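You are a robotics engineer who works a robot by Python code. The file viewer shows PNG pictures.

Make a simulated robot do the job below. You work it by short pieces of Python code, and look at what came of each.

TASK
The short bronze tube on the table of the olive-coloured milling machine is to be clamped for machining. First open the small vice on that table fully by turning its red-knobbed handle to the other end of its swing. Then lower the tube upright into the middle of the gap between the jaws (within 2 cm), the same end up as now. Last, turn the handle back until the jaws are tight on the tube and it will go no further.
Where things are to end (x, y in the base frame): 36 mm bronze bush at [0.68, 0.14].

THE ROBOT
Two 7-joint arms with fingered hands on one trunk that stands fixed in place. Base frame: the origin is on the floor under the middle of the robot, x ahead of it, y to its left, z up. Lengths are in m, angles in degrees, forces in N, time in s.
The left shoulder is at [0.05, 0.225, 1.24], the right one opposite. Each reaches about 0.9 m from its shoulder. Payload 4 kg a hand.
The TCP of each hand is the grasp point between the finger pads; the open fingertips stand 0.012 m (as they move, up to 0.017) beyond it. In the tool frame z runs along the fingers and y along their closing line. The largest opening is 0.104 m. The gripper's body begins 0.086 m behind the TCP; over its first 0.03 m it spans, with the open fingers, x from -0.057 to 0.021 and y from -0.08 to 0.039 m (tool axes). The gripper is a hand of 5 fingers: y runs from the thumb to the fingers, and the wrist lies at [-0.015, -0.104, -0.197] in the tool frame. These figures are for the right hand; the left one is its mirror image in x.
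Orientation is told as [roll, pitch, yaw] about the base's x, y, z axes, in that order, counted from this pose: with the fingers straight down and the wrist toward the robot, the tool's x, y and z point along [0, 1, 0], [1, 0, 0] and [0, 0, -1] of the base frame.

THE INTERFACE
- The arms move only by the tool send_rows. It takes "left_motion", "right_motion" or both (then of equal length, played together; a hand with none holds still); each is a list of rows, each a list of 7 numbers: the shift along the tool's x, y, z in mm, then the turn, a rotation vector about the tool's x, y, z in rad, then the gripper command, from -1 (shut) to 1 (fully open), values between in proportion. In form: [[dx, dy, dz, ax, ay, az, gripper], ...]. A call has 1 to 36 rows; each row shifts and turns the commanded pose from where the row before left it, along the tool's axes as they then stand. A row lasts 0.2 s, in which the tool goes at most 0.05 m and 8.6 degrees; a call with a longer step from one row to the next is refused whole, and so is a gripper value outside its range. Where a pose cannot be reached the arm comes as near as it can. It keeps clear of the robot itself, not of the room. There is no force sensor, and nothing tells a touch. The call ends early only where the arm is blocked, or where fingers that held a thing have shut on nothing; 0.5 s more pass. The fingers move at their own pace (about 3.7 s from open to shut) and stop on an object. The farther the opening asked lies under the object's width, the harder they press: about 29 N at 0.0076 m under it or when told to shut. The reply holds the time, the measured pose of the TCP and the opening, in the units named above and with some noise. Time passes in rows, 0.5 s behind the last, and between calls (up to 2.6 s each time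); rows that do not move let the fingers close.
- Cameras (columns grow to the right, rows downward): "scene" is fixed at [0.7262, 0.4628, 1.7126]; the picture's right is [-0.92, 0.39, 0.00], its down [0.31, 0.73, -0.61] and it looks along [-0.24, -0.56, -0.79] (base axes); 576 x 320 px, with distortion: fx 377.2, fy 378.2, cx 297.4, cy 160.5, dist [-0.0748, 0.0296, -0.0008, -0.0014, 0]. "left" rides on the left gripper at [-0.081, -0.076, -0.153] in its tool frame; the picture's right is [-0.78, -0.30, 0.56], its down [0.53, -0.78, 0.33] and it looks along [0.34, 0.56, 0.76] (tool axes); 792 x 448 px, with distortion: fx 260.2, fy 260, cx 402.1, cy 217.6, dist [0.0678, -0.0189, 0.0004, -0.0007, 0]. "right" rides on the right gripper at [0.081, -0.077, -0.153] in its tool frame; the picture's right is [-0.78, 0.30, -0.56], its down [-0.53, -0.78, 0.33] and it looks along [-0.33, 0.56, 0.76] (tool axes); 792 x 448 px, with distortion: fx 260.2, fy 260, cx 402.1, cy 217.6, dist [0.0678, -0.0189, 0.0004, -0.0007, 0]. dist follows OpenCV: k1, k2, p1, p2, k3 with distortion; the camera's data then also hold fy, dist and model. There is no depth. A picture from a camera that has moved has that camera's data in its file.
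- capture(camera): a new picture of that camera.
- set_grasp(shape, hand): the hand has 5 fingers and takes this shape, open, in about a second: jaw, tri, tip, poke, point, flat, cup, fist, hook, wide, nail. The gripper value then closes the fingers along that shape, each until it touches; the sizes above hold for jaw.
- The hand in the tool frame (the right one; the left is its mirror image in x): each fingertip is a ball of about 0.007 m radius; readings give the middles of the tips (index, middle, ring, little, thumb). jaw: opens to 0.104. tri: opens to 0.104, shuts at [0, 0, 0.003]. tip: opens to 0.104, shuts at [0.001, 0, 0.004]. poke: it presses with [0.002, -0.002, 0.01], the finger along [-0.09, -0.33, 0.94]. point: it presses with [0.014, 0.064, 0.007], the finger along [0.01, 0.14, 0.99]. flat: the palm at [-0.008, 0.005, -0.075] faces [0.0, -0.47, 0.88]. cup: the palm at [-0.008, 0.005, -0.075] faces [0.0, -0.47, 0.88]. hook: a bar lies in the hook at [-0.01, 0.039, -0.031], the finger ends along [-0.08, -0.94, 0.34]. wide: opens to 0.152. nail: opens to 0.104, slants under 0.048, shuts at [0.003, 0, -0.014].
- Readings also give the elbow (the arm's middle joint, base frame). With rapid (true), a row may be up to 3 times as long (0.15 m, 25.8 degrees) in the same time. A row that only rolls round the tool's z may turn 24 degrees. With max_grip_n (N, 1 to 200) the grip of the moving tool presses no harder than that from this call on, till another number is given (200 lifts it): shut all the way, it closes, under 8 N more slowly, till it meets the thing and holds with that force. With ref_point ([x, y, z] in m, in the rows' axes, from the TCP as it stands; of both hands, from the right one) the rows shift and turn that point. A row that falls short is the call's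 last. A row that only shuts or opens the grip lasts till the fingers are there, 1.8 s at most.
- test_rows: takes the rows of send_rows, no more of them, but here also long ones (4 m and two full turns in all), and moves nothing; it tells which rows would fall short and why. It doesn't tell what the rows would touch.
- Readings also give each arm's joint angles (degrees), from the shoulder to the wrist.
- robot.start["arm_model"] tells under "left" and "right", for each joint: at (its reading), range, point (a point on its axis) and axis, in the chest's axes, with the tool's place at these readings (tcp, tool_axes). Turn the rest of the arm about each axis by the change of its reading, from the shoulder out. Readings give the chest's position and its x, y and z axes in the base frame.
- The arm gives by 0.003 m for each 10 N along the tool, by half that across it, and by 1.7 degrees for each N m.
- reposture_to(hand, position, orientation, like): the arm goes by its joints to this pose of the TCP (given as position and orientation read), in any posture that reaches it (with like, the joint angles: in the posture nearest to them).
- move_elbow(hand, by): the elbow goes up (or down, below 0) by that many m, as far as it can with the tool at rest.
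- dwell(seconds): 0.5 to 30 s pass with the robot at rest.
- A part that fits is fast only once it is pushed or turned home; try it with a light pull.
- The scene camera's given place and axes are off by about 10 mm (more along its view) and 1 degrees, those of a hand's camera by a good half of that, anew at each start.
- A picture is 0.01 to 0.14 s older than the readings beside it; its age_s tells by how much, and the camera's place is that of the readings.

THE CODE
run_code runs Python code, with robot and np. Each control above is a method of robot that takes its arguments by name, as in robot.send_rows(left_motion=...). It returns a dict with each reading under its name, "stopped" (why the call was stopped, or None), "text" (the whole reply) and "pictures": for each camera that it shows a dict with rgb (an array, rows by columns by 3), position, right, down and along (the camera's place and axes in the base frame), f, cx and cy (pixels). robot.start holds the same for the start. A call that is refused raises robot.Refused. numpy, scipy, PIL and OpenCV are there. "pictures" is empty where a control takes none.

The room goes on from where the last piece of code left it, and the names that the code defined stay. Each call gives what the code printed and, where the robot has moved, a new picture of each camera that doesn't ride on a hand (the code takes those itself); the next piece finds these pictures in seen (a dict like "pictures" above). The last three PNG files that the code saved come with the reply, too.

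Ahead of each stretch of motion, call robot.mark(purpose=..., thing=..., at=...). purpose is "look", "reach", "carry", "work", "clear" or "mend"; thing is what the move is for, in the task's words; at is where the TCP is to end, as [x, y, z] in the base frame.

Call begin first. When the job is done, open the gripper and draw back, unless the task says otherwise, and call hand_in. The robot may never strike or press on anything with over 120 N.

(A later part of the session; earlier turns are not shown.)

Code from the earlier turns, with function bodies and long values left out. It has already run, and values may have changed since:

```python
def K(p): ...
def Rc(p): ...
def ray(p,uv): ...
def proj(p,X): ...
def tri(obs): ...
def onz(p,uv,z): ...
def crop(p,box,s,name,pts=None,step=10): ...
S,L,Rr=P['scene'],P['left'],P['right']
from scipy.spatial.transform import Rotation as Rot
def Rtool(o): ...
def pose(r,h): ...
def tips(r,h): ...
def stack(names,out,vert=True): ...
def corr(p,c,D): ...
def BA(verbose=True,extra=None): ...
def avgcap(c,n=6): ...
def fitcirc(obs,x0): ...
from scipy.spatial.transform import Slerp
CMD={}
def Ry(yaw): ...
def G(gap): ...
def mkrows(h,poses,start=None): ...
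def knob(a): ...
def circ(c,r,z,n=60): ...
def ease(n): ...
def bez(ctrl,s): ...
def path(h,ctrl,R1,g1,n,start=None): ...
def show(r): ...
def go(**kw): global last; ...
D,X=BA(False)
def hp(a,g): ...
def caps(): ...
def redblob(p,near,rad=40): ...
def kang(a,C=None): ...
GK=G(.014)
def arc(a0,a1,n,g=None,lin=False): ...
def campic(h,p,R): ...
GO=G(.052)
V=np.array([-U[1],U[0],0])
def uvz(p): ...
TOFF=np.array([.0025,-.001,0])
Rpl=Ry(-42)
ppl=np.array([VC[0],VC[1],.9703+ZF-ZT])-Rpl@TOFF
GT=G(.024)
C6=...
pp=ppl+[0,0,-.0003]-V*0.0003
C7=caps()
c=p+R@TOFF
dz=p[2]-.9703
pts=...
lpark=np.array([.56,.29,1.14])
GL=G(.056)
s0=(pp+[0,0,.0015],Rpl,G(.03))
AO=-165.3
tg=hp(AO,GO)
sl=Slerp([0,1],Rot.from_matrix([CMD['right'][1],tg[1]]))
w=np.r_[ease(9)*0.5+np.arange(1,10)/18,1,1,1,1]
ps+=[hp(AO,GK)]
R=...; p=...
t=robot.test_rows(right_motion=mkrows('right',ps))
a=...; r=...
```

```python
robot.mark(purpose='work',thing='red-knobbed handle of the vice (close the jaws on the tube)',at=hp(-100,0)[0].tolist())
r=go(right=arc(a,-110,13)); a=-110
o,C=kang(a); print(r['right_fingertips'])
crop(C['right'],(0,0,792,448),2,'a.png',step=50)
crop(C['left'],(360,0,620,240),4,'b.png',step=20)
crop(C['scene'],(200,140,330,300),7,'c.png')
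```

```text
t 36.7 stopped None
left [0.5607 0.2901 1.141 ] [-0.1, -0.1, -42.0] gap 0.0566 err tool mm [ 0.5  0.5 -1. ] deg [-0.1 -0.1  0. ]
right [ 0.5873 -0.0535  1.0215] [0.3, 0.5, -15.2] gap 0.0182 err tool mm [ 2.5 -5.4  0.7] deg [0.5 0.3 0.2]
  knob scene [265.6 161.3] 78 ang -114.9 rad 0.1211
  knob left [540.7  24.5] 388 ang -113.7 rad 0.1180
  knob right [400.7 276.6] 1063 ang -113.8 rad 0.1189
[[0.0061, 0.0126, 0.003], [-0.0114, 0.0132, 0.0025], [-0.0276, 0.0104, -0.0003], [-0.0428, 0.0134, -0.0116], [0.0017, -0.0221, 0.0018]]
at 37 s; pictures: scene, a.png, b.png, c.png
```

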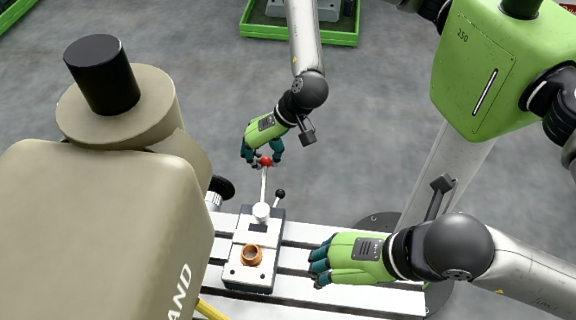

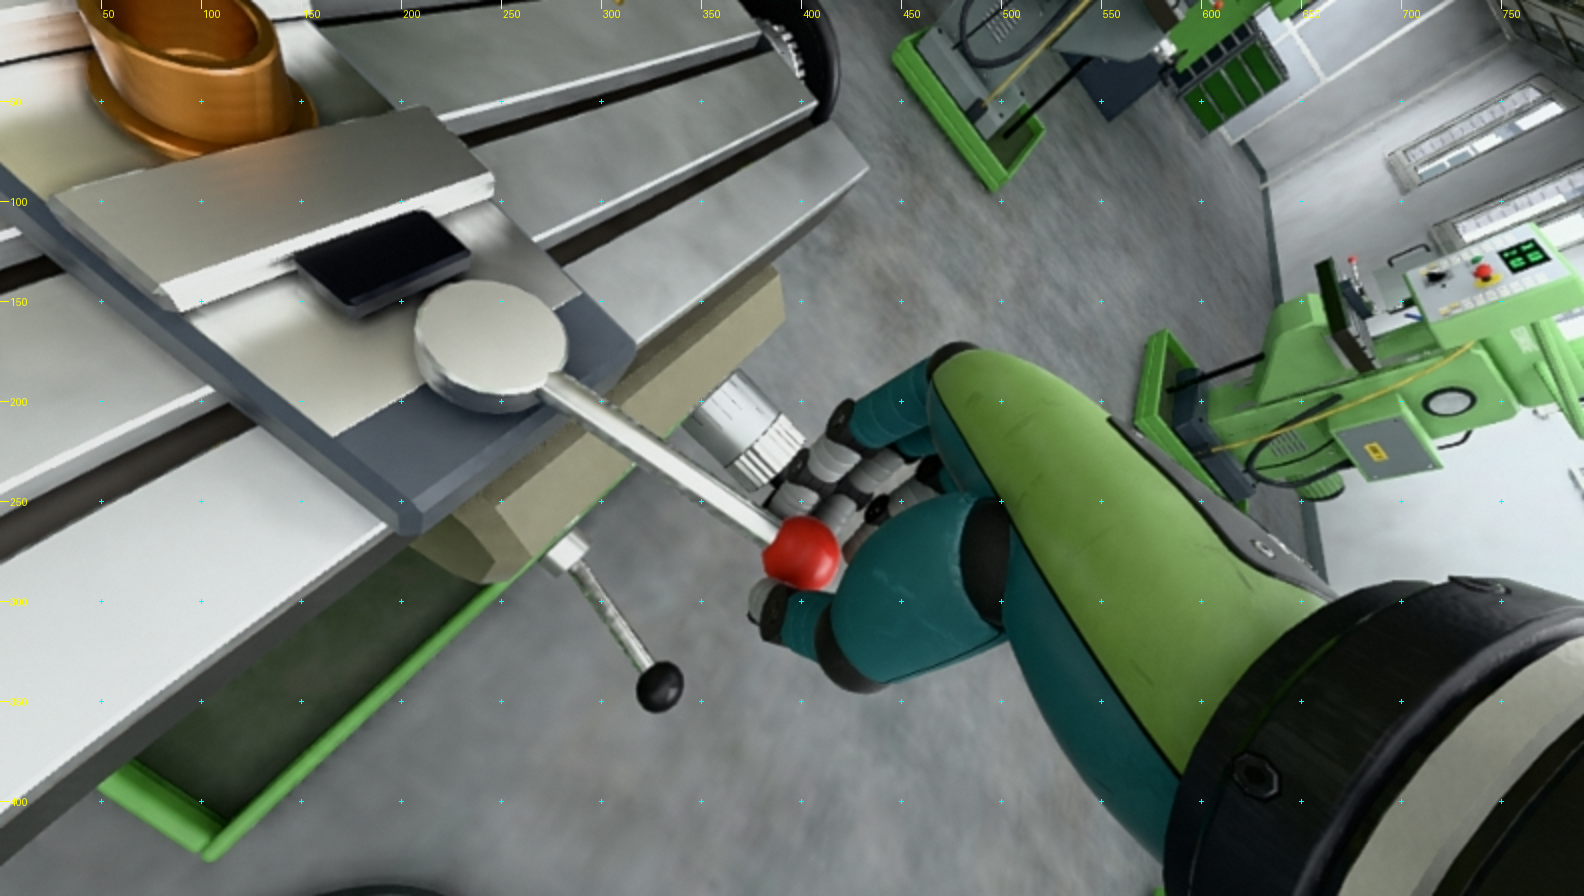

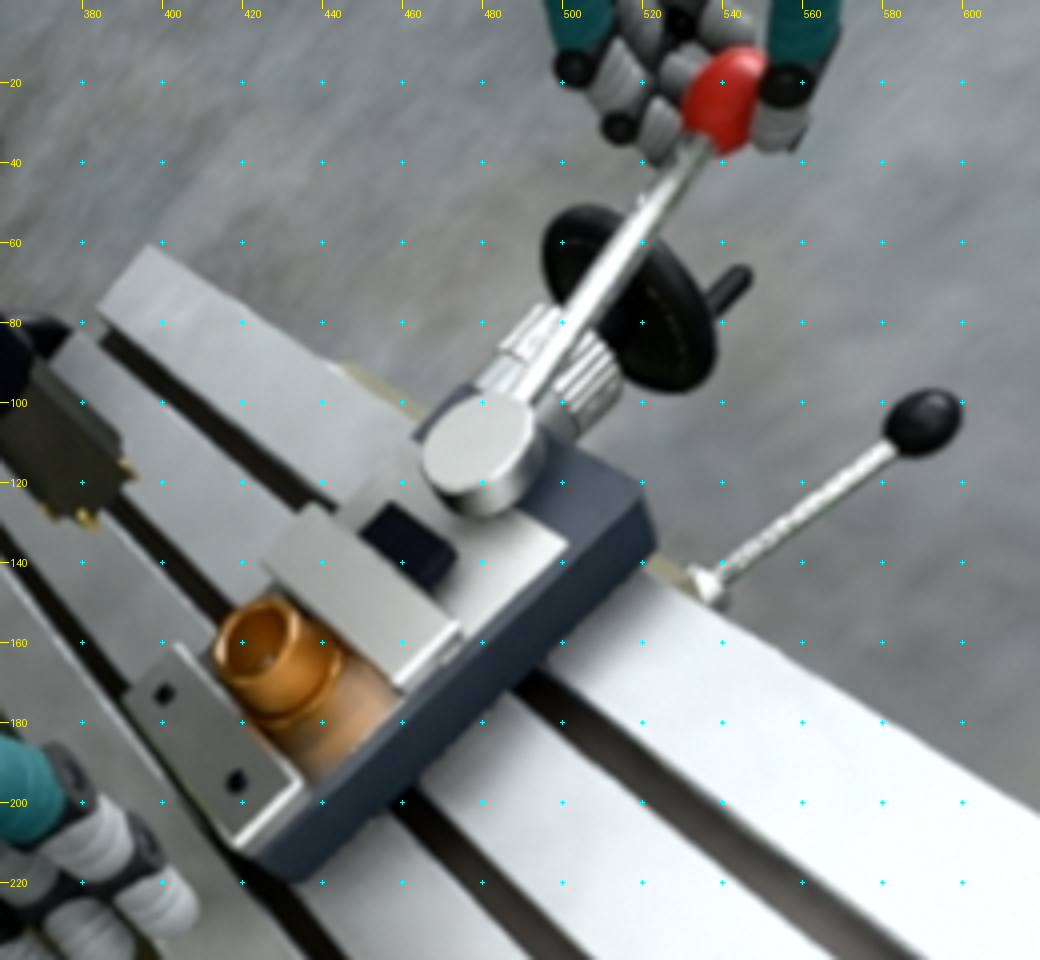

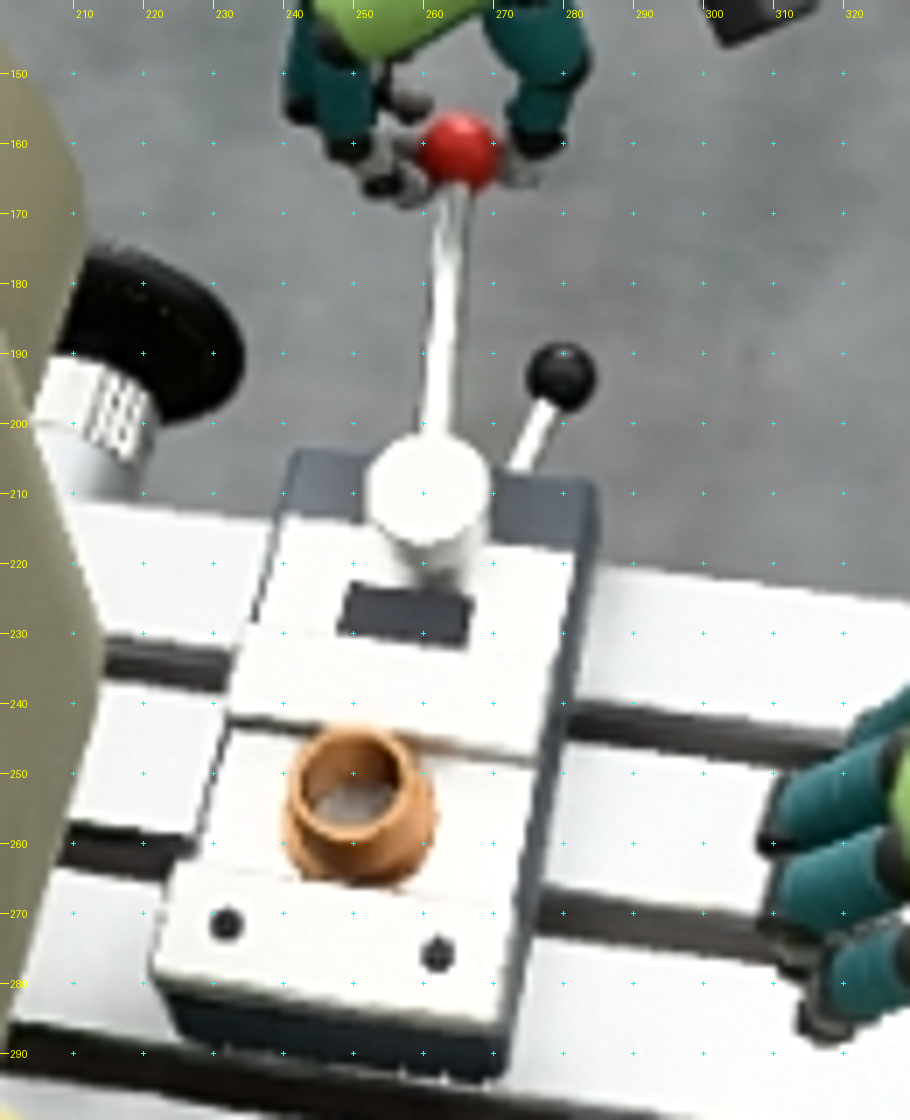

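```python
Cb=C
r=go(right=arc(a,-107,3,lin=True)); a=-107
o,C=kang(a); print(r['right_fingertips'])
crop(C['right'],(0,0,792,448),2,'a.png',step=50)
crop(Cb['left'],(380,110,480,220),7,'b1.png',step=20);crop(C['left'],(380,110,480,220),7,'b2.png',step=20);stack(['b1.png','b2.png'],'b.png',False)
crop(C['scene'],(200,140,330,300),7,'c.png')
```

```text
t 37.8 stopped None
left [0.5603 0.2902 1.1411] [-0.1, -0.1, -42.0] gap 0.0566 err tool mm [ 0.3  0.1 -1.1] deg [-0.1 -0.1  0. ]
right [ 0.5916 -0.0534  1.021 ] [0.2, 0.6, -11.9] gap 0.0181 err tool mm [ 4.5 -7.2  1.2] deg [ 0.6  0.2 -0.1]
  knob scene [264.5 161.4] 83 ang -113.6 rad 0.1206
  knob left [538.9  24.6] 370 ang -112.6 rad 0.1178
  knob right [400.8 279.4] 1055 ang -112.9 rad 0.1203
[[0.0057, 0.0112, 0.0029], [-0.0111, 0.0135, 0.0035], [-0.0276, 0.0104, -0.0003], [-0.0428, 0.0134, -0.0116], [0.0007, -0.0236, 0.0028]]
at 38 s; pictures: scene, b2.png, b.png, c.png
```

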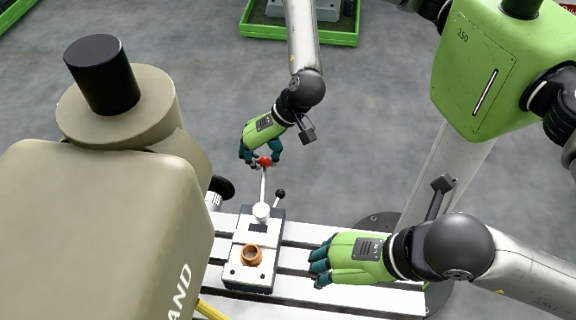

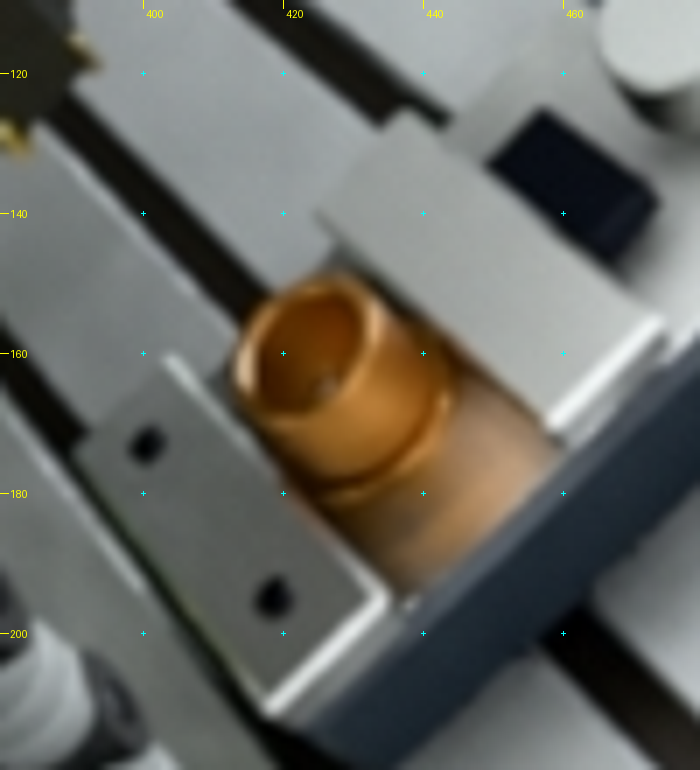

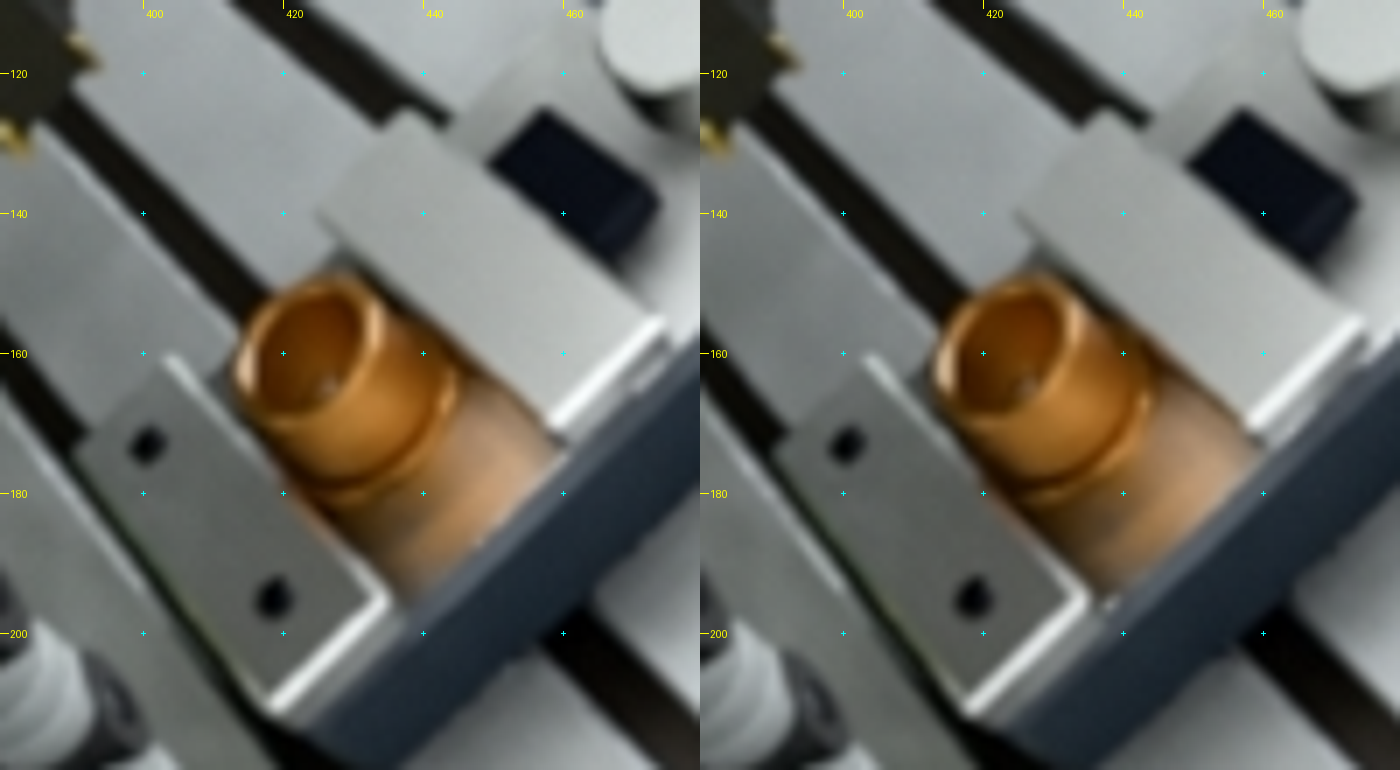

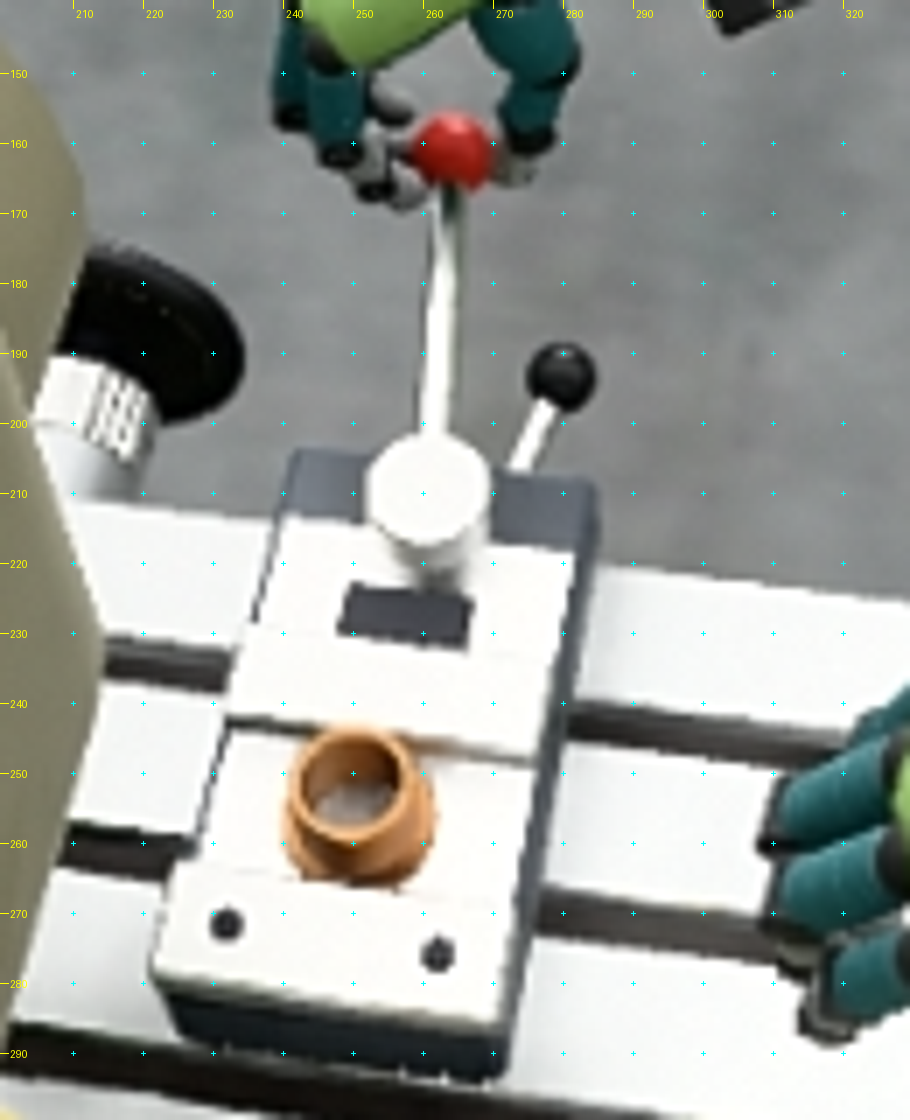

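```python
rpark=np.array([.54,-.15,1.16])
robot.mark(purpose='clear',thing='red-knobbed handle of the vice',at=rpark.tolist())
Ct=C
r=go(right=[hp(-107,G(.036)),hp(-109.5,G(.056)),hp(-112,G(.056)),hp(-113.5,G(.056))]); a=-114
o,C=kang(a); print(r['right_fingertips'])
crop(C['right'],(0,0,792,448),2,'a.png',step=50)
crop(Ct['left'],(380,110,480,220),7,'b1.png',step=20);crop(C['left'],(380,110,480,220),7,'b2.png',step=20);stack(['b1.png','b2.png'],'b.png',False)
crop(C['scene'],(200,140,330,300),7,'c.png')
crop(C['right'],(0,0,792,448),2,'a.png',step=50)
def blockc(p):
    g=p['rgb'][221:236,244:271].astype(float).mean(2); w=np.clip(200-g,0,120); yy,xx=np.mgrid[221:236,244:271]; return (w*xx).sum()/w.sum(),(w*yy).sum()/w.sum()
print(blockc(Cb['scene']),blockc(Ct['scene']),blockc(C['scene']),blockc(S))
```

```text
t 39.9 stopped None
left [0.5607 0.2897 1.1404] [-0.1, 0.0, -42.0] gap 0.0566 err tool mm [ 0.2  0.7 -0.4] deg [-0.  -0.1 -0. ]
right [ 0.5851 -0.0526  1.0231] [0.3, 0.0, -18.4] gap 0.0556 err tool mm [ 1.9 -0.7 -0.9] deg [ 0.   0.3 -0.1]
  knob scene [267.2 161.6] 79 ang -116.7 rad 0.1203
  knob left [545.7  25. ] 436 ang -116.3 rad 0.1199
  knob right [396.1 281. ] 1141 ang -116.2 rad 0.1198
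[[0.0058, 0.0345, 0.0043], [-0.0115, 0.0349, 0.0037], [-0.0266, 0.0351, 0.001], [-0.0432, 0.0369, -0.0123], [-0.0005, -0.0357, 0.0027]]
(np.float64(258.1624789148159), np.float64(226.8417732639865)) (np.float64(258.1620214879811), np.float64(226.92978599940216)) (np.float64(258.1304211352341), np.float64(226.64115441625248)) (np.float64(257.3056449254168), np.float64(229.42538754021643))
at 40 s; pictures: scene, b.png, c.png, a.png
```

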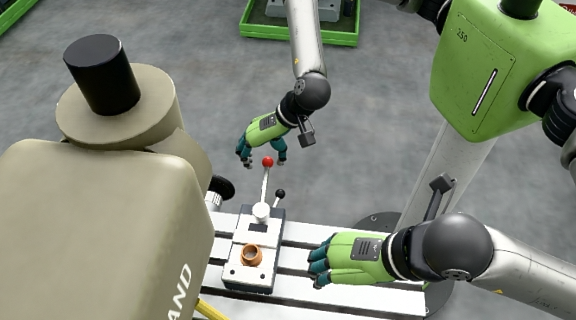

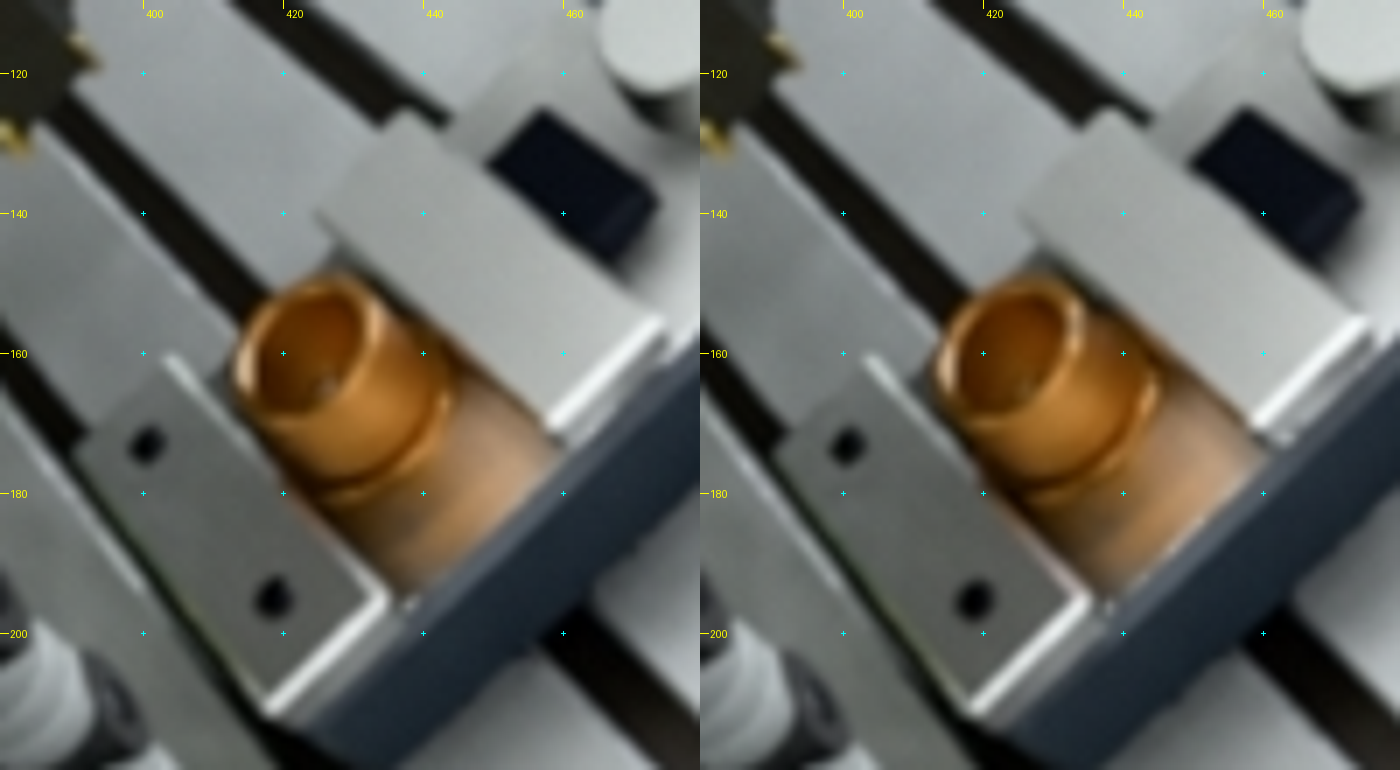

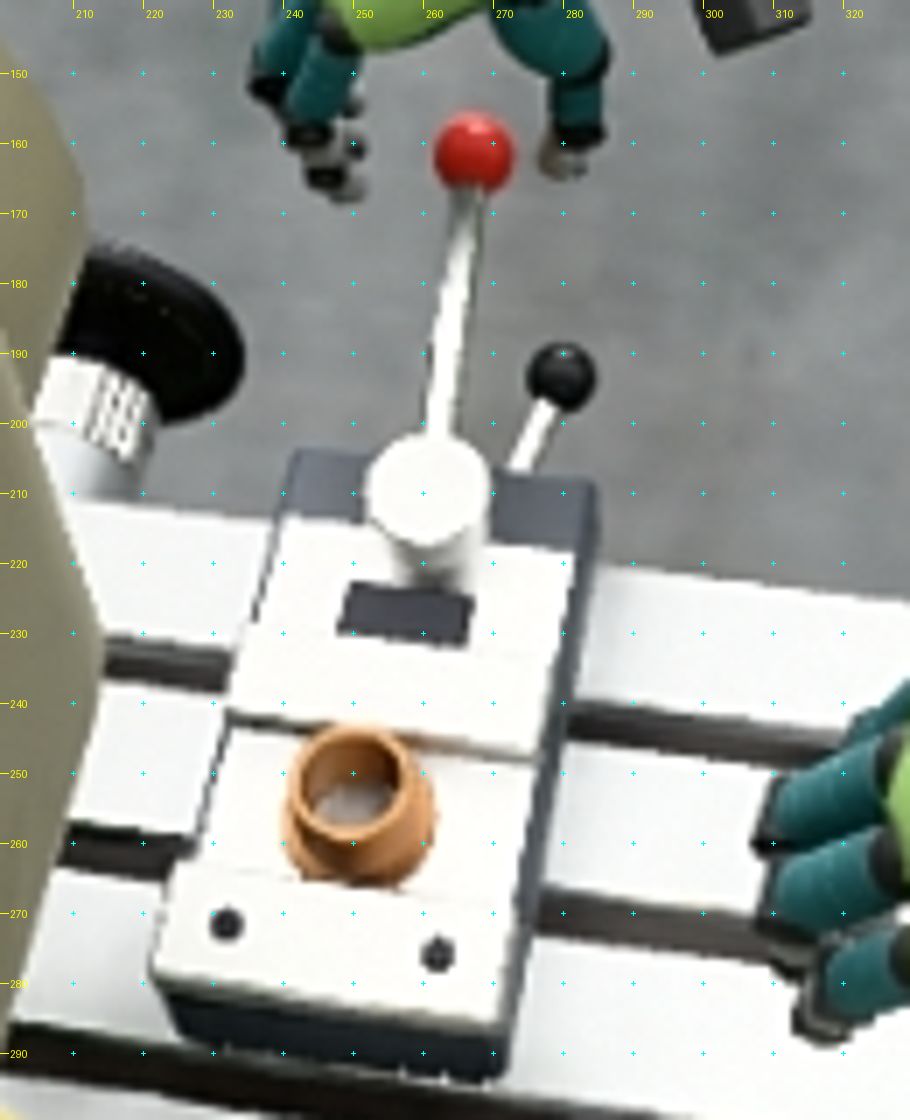

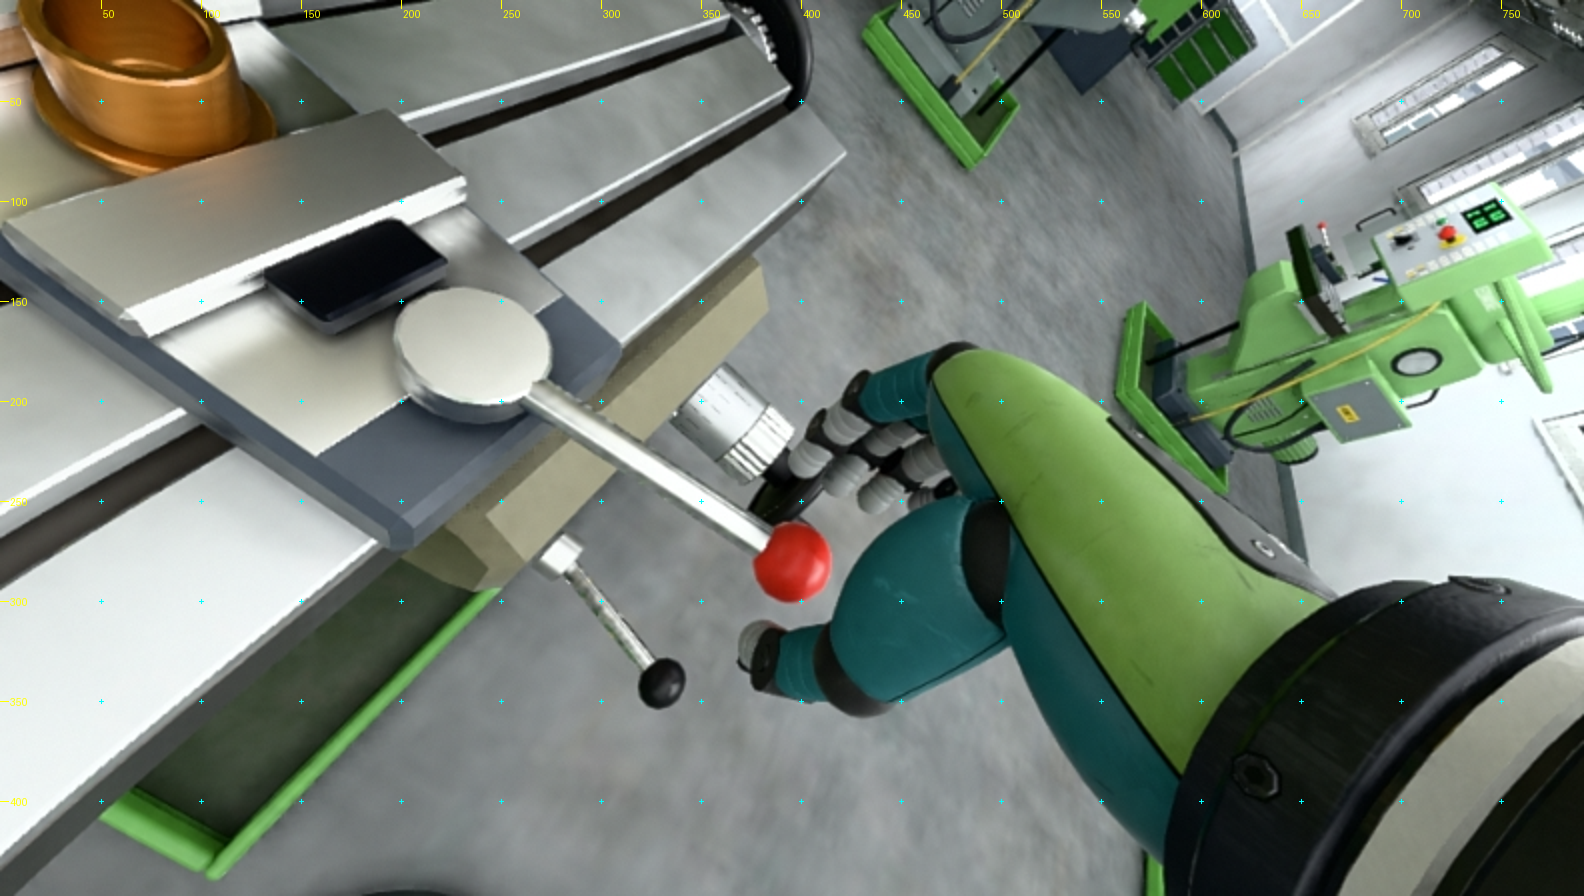

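```python
Cr=C
p0,Rr0,_=CMD['right']
ps=path('right',[p0+[0,0,.08],rpark],Rr0,1.0,9)
t=robot.test_rows(right_motion=mkrows('right',ps));print(t['text'])
r=go(right=ps)
o,C=kang(-116.5)
print(blockc(Cr['scene']),blockc(C['scene']))
cs=corr(C['scene'],'scene',D); cl=corr(C['left'],'left',D)
Y,e=tri([(cs,(249.6,251.4)),(cl,(423.6,159.2))]);print('tube top',Y,uvz(Y),e)
print('jaw face v',uvz(onz(cs,(231.8,241.3),1.0037))[1],uvz(onz(cs,(276,247.3),1.0037))[1])
crop(C['left'],(380,110,480,220),9,'b.png',step=10)
crop(C['scene'],(200,140,330,300),7,'c.png')
crop(C['right'],(0,0,400,280),4,'a.png',step=50)
```

```text
every row is in reach
right fingertips at the last pose, as now bent (base frame): [[0.575, -0.155, 1.155], [0.57, -0.171, 1.155], [0.565, -0.187, 1.158], [0.561, -0.202, 1.171], [0.506, -0.139, 1.156]]
t 42.2 stopped None
left [0.5607 0.2897 1.1403] [-0.1, 0.0, -42.0] gap 0.0566 err tool mm [ 0.2  0.7 -0.3] deg [-0.  -0.1 -0. ]
right [ 0.5393 -0.15    1.1593] [0.2, 0.0, -18.3] gap 0.097 err tool mm [-0.2 -0.7  0.7] deg [ 0.   0.2 -0.2]
  knob scene [267.4 161.7] 80 ang -116.9 rad 0.1202
  knob left [545.9  25. ] 449 ang -116.4 rad 0.1201
  knob right [237.5 244. ] 754 ang -116.8 rad 0.1192
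(np.float64(258.1304211352341), np.float64(226.64115441625248)) (np.float64(258.1824476707308), np.float64(226.61403199661706))
tube top [0.6862 0.1412 1.0169] [0.5245 0.4645 1.0169] [array([-0.1, -0.2]), array([-0. ,  0.2])]
jaw face v 0.4421370648574026 0.44297729580148393
at 42 s; pictures: scene, b.png, c.png, a.png
```

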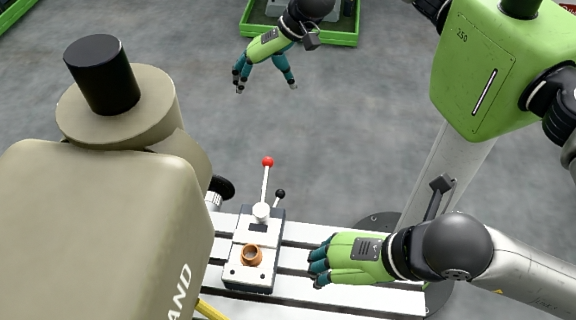

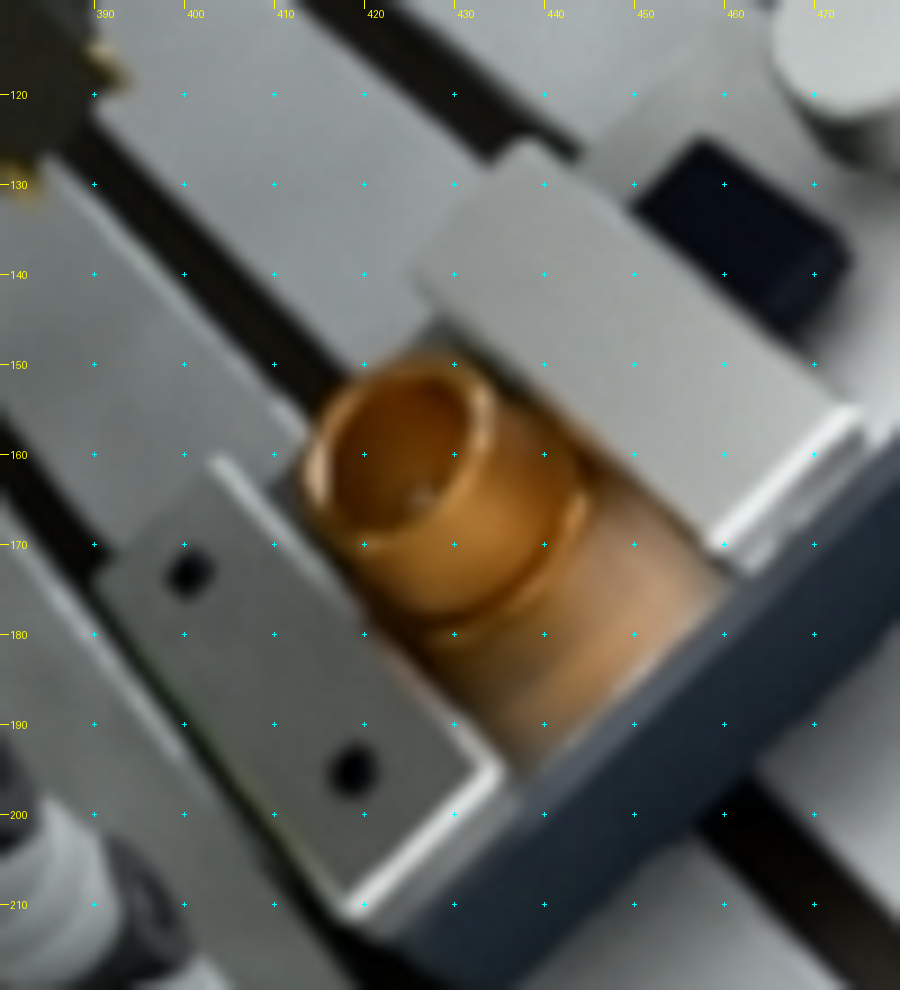

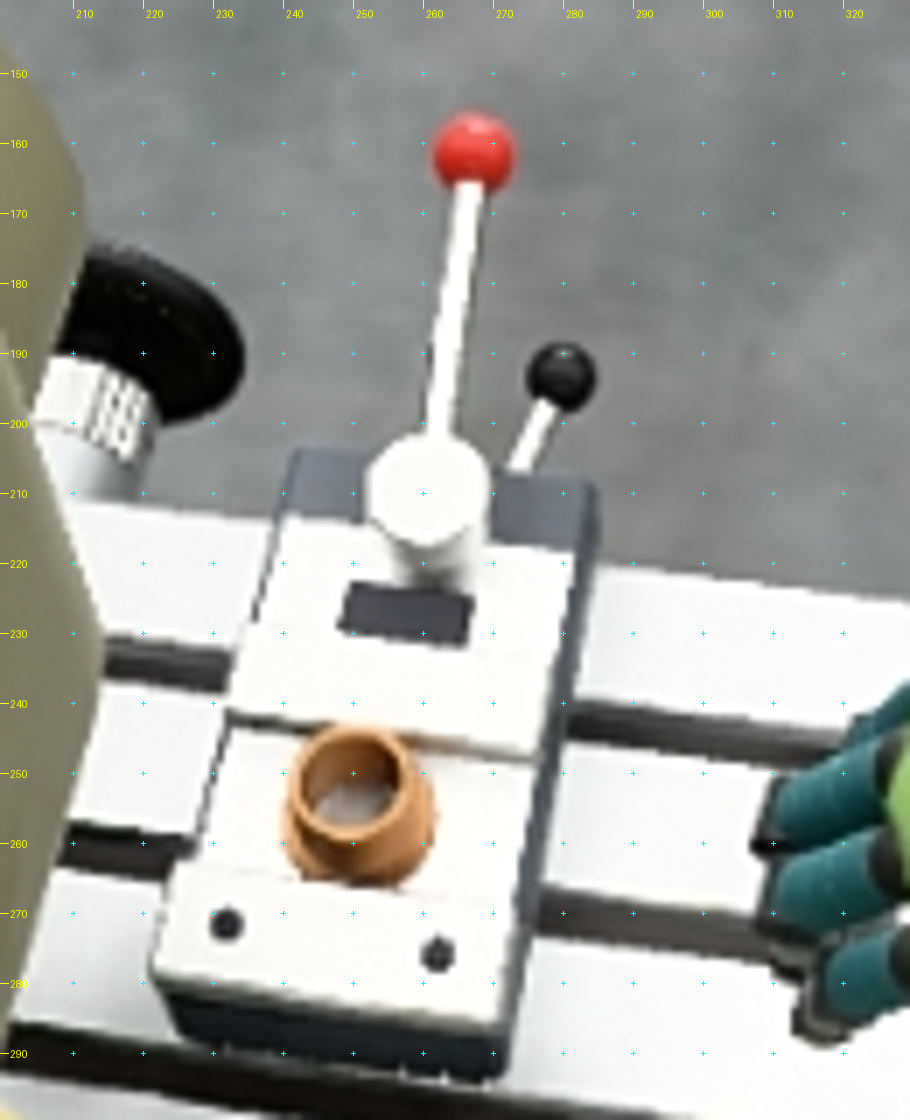

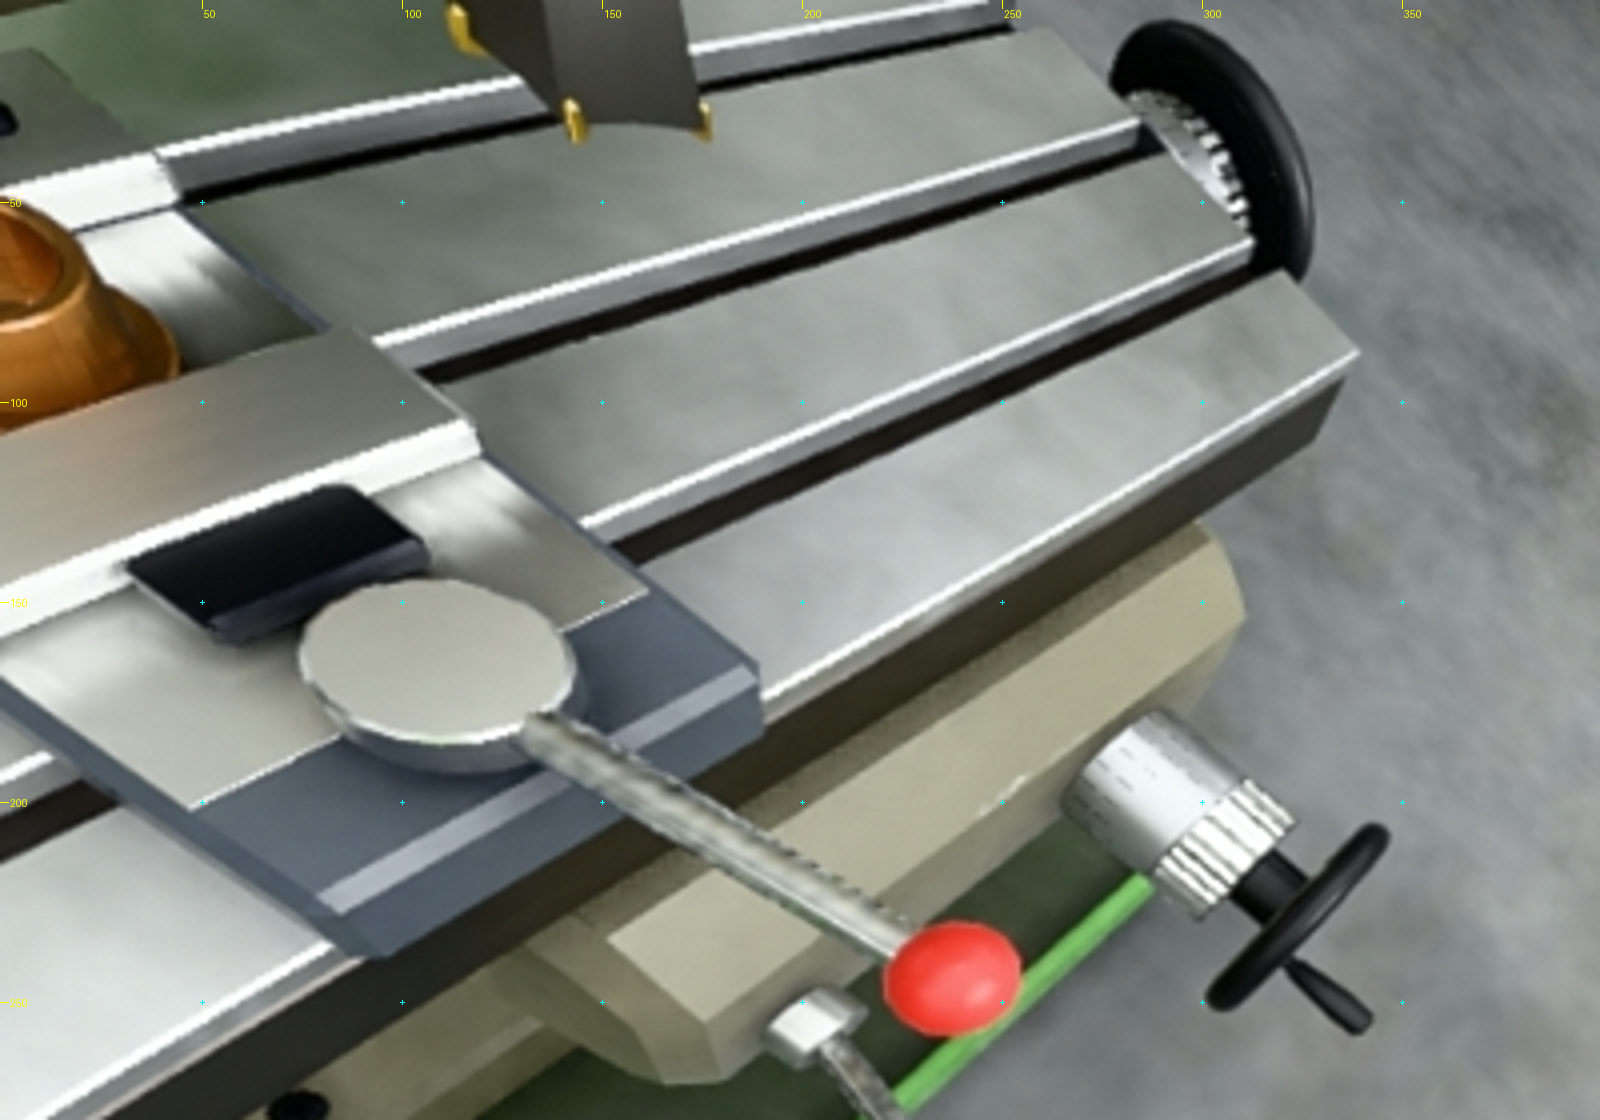

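Request:
hand_in()

```text
Handed in.
```

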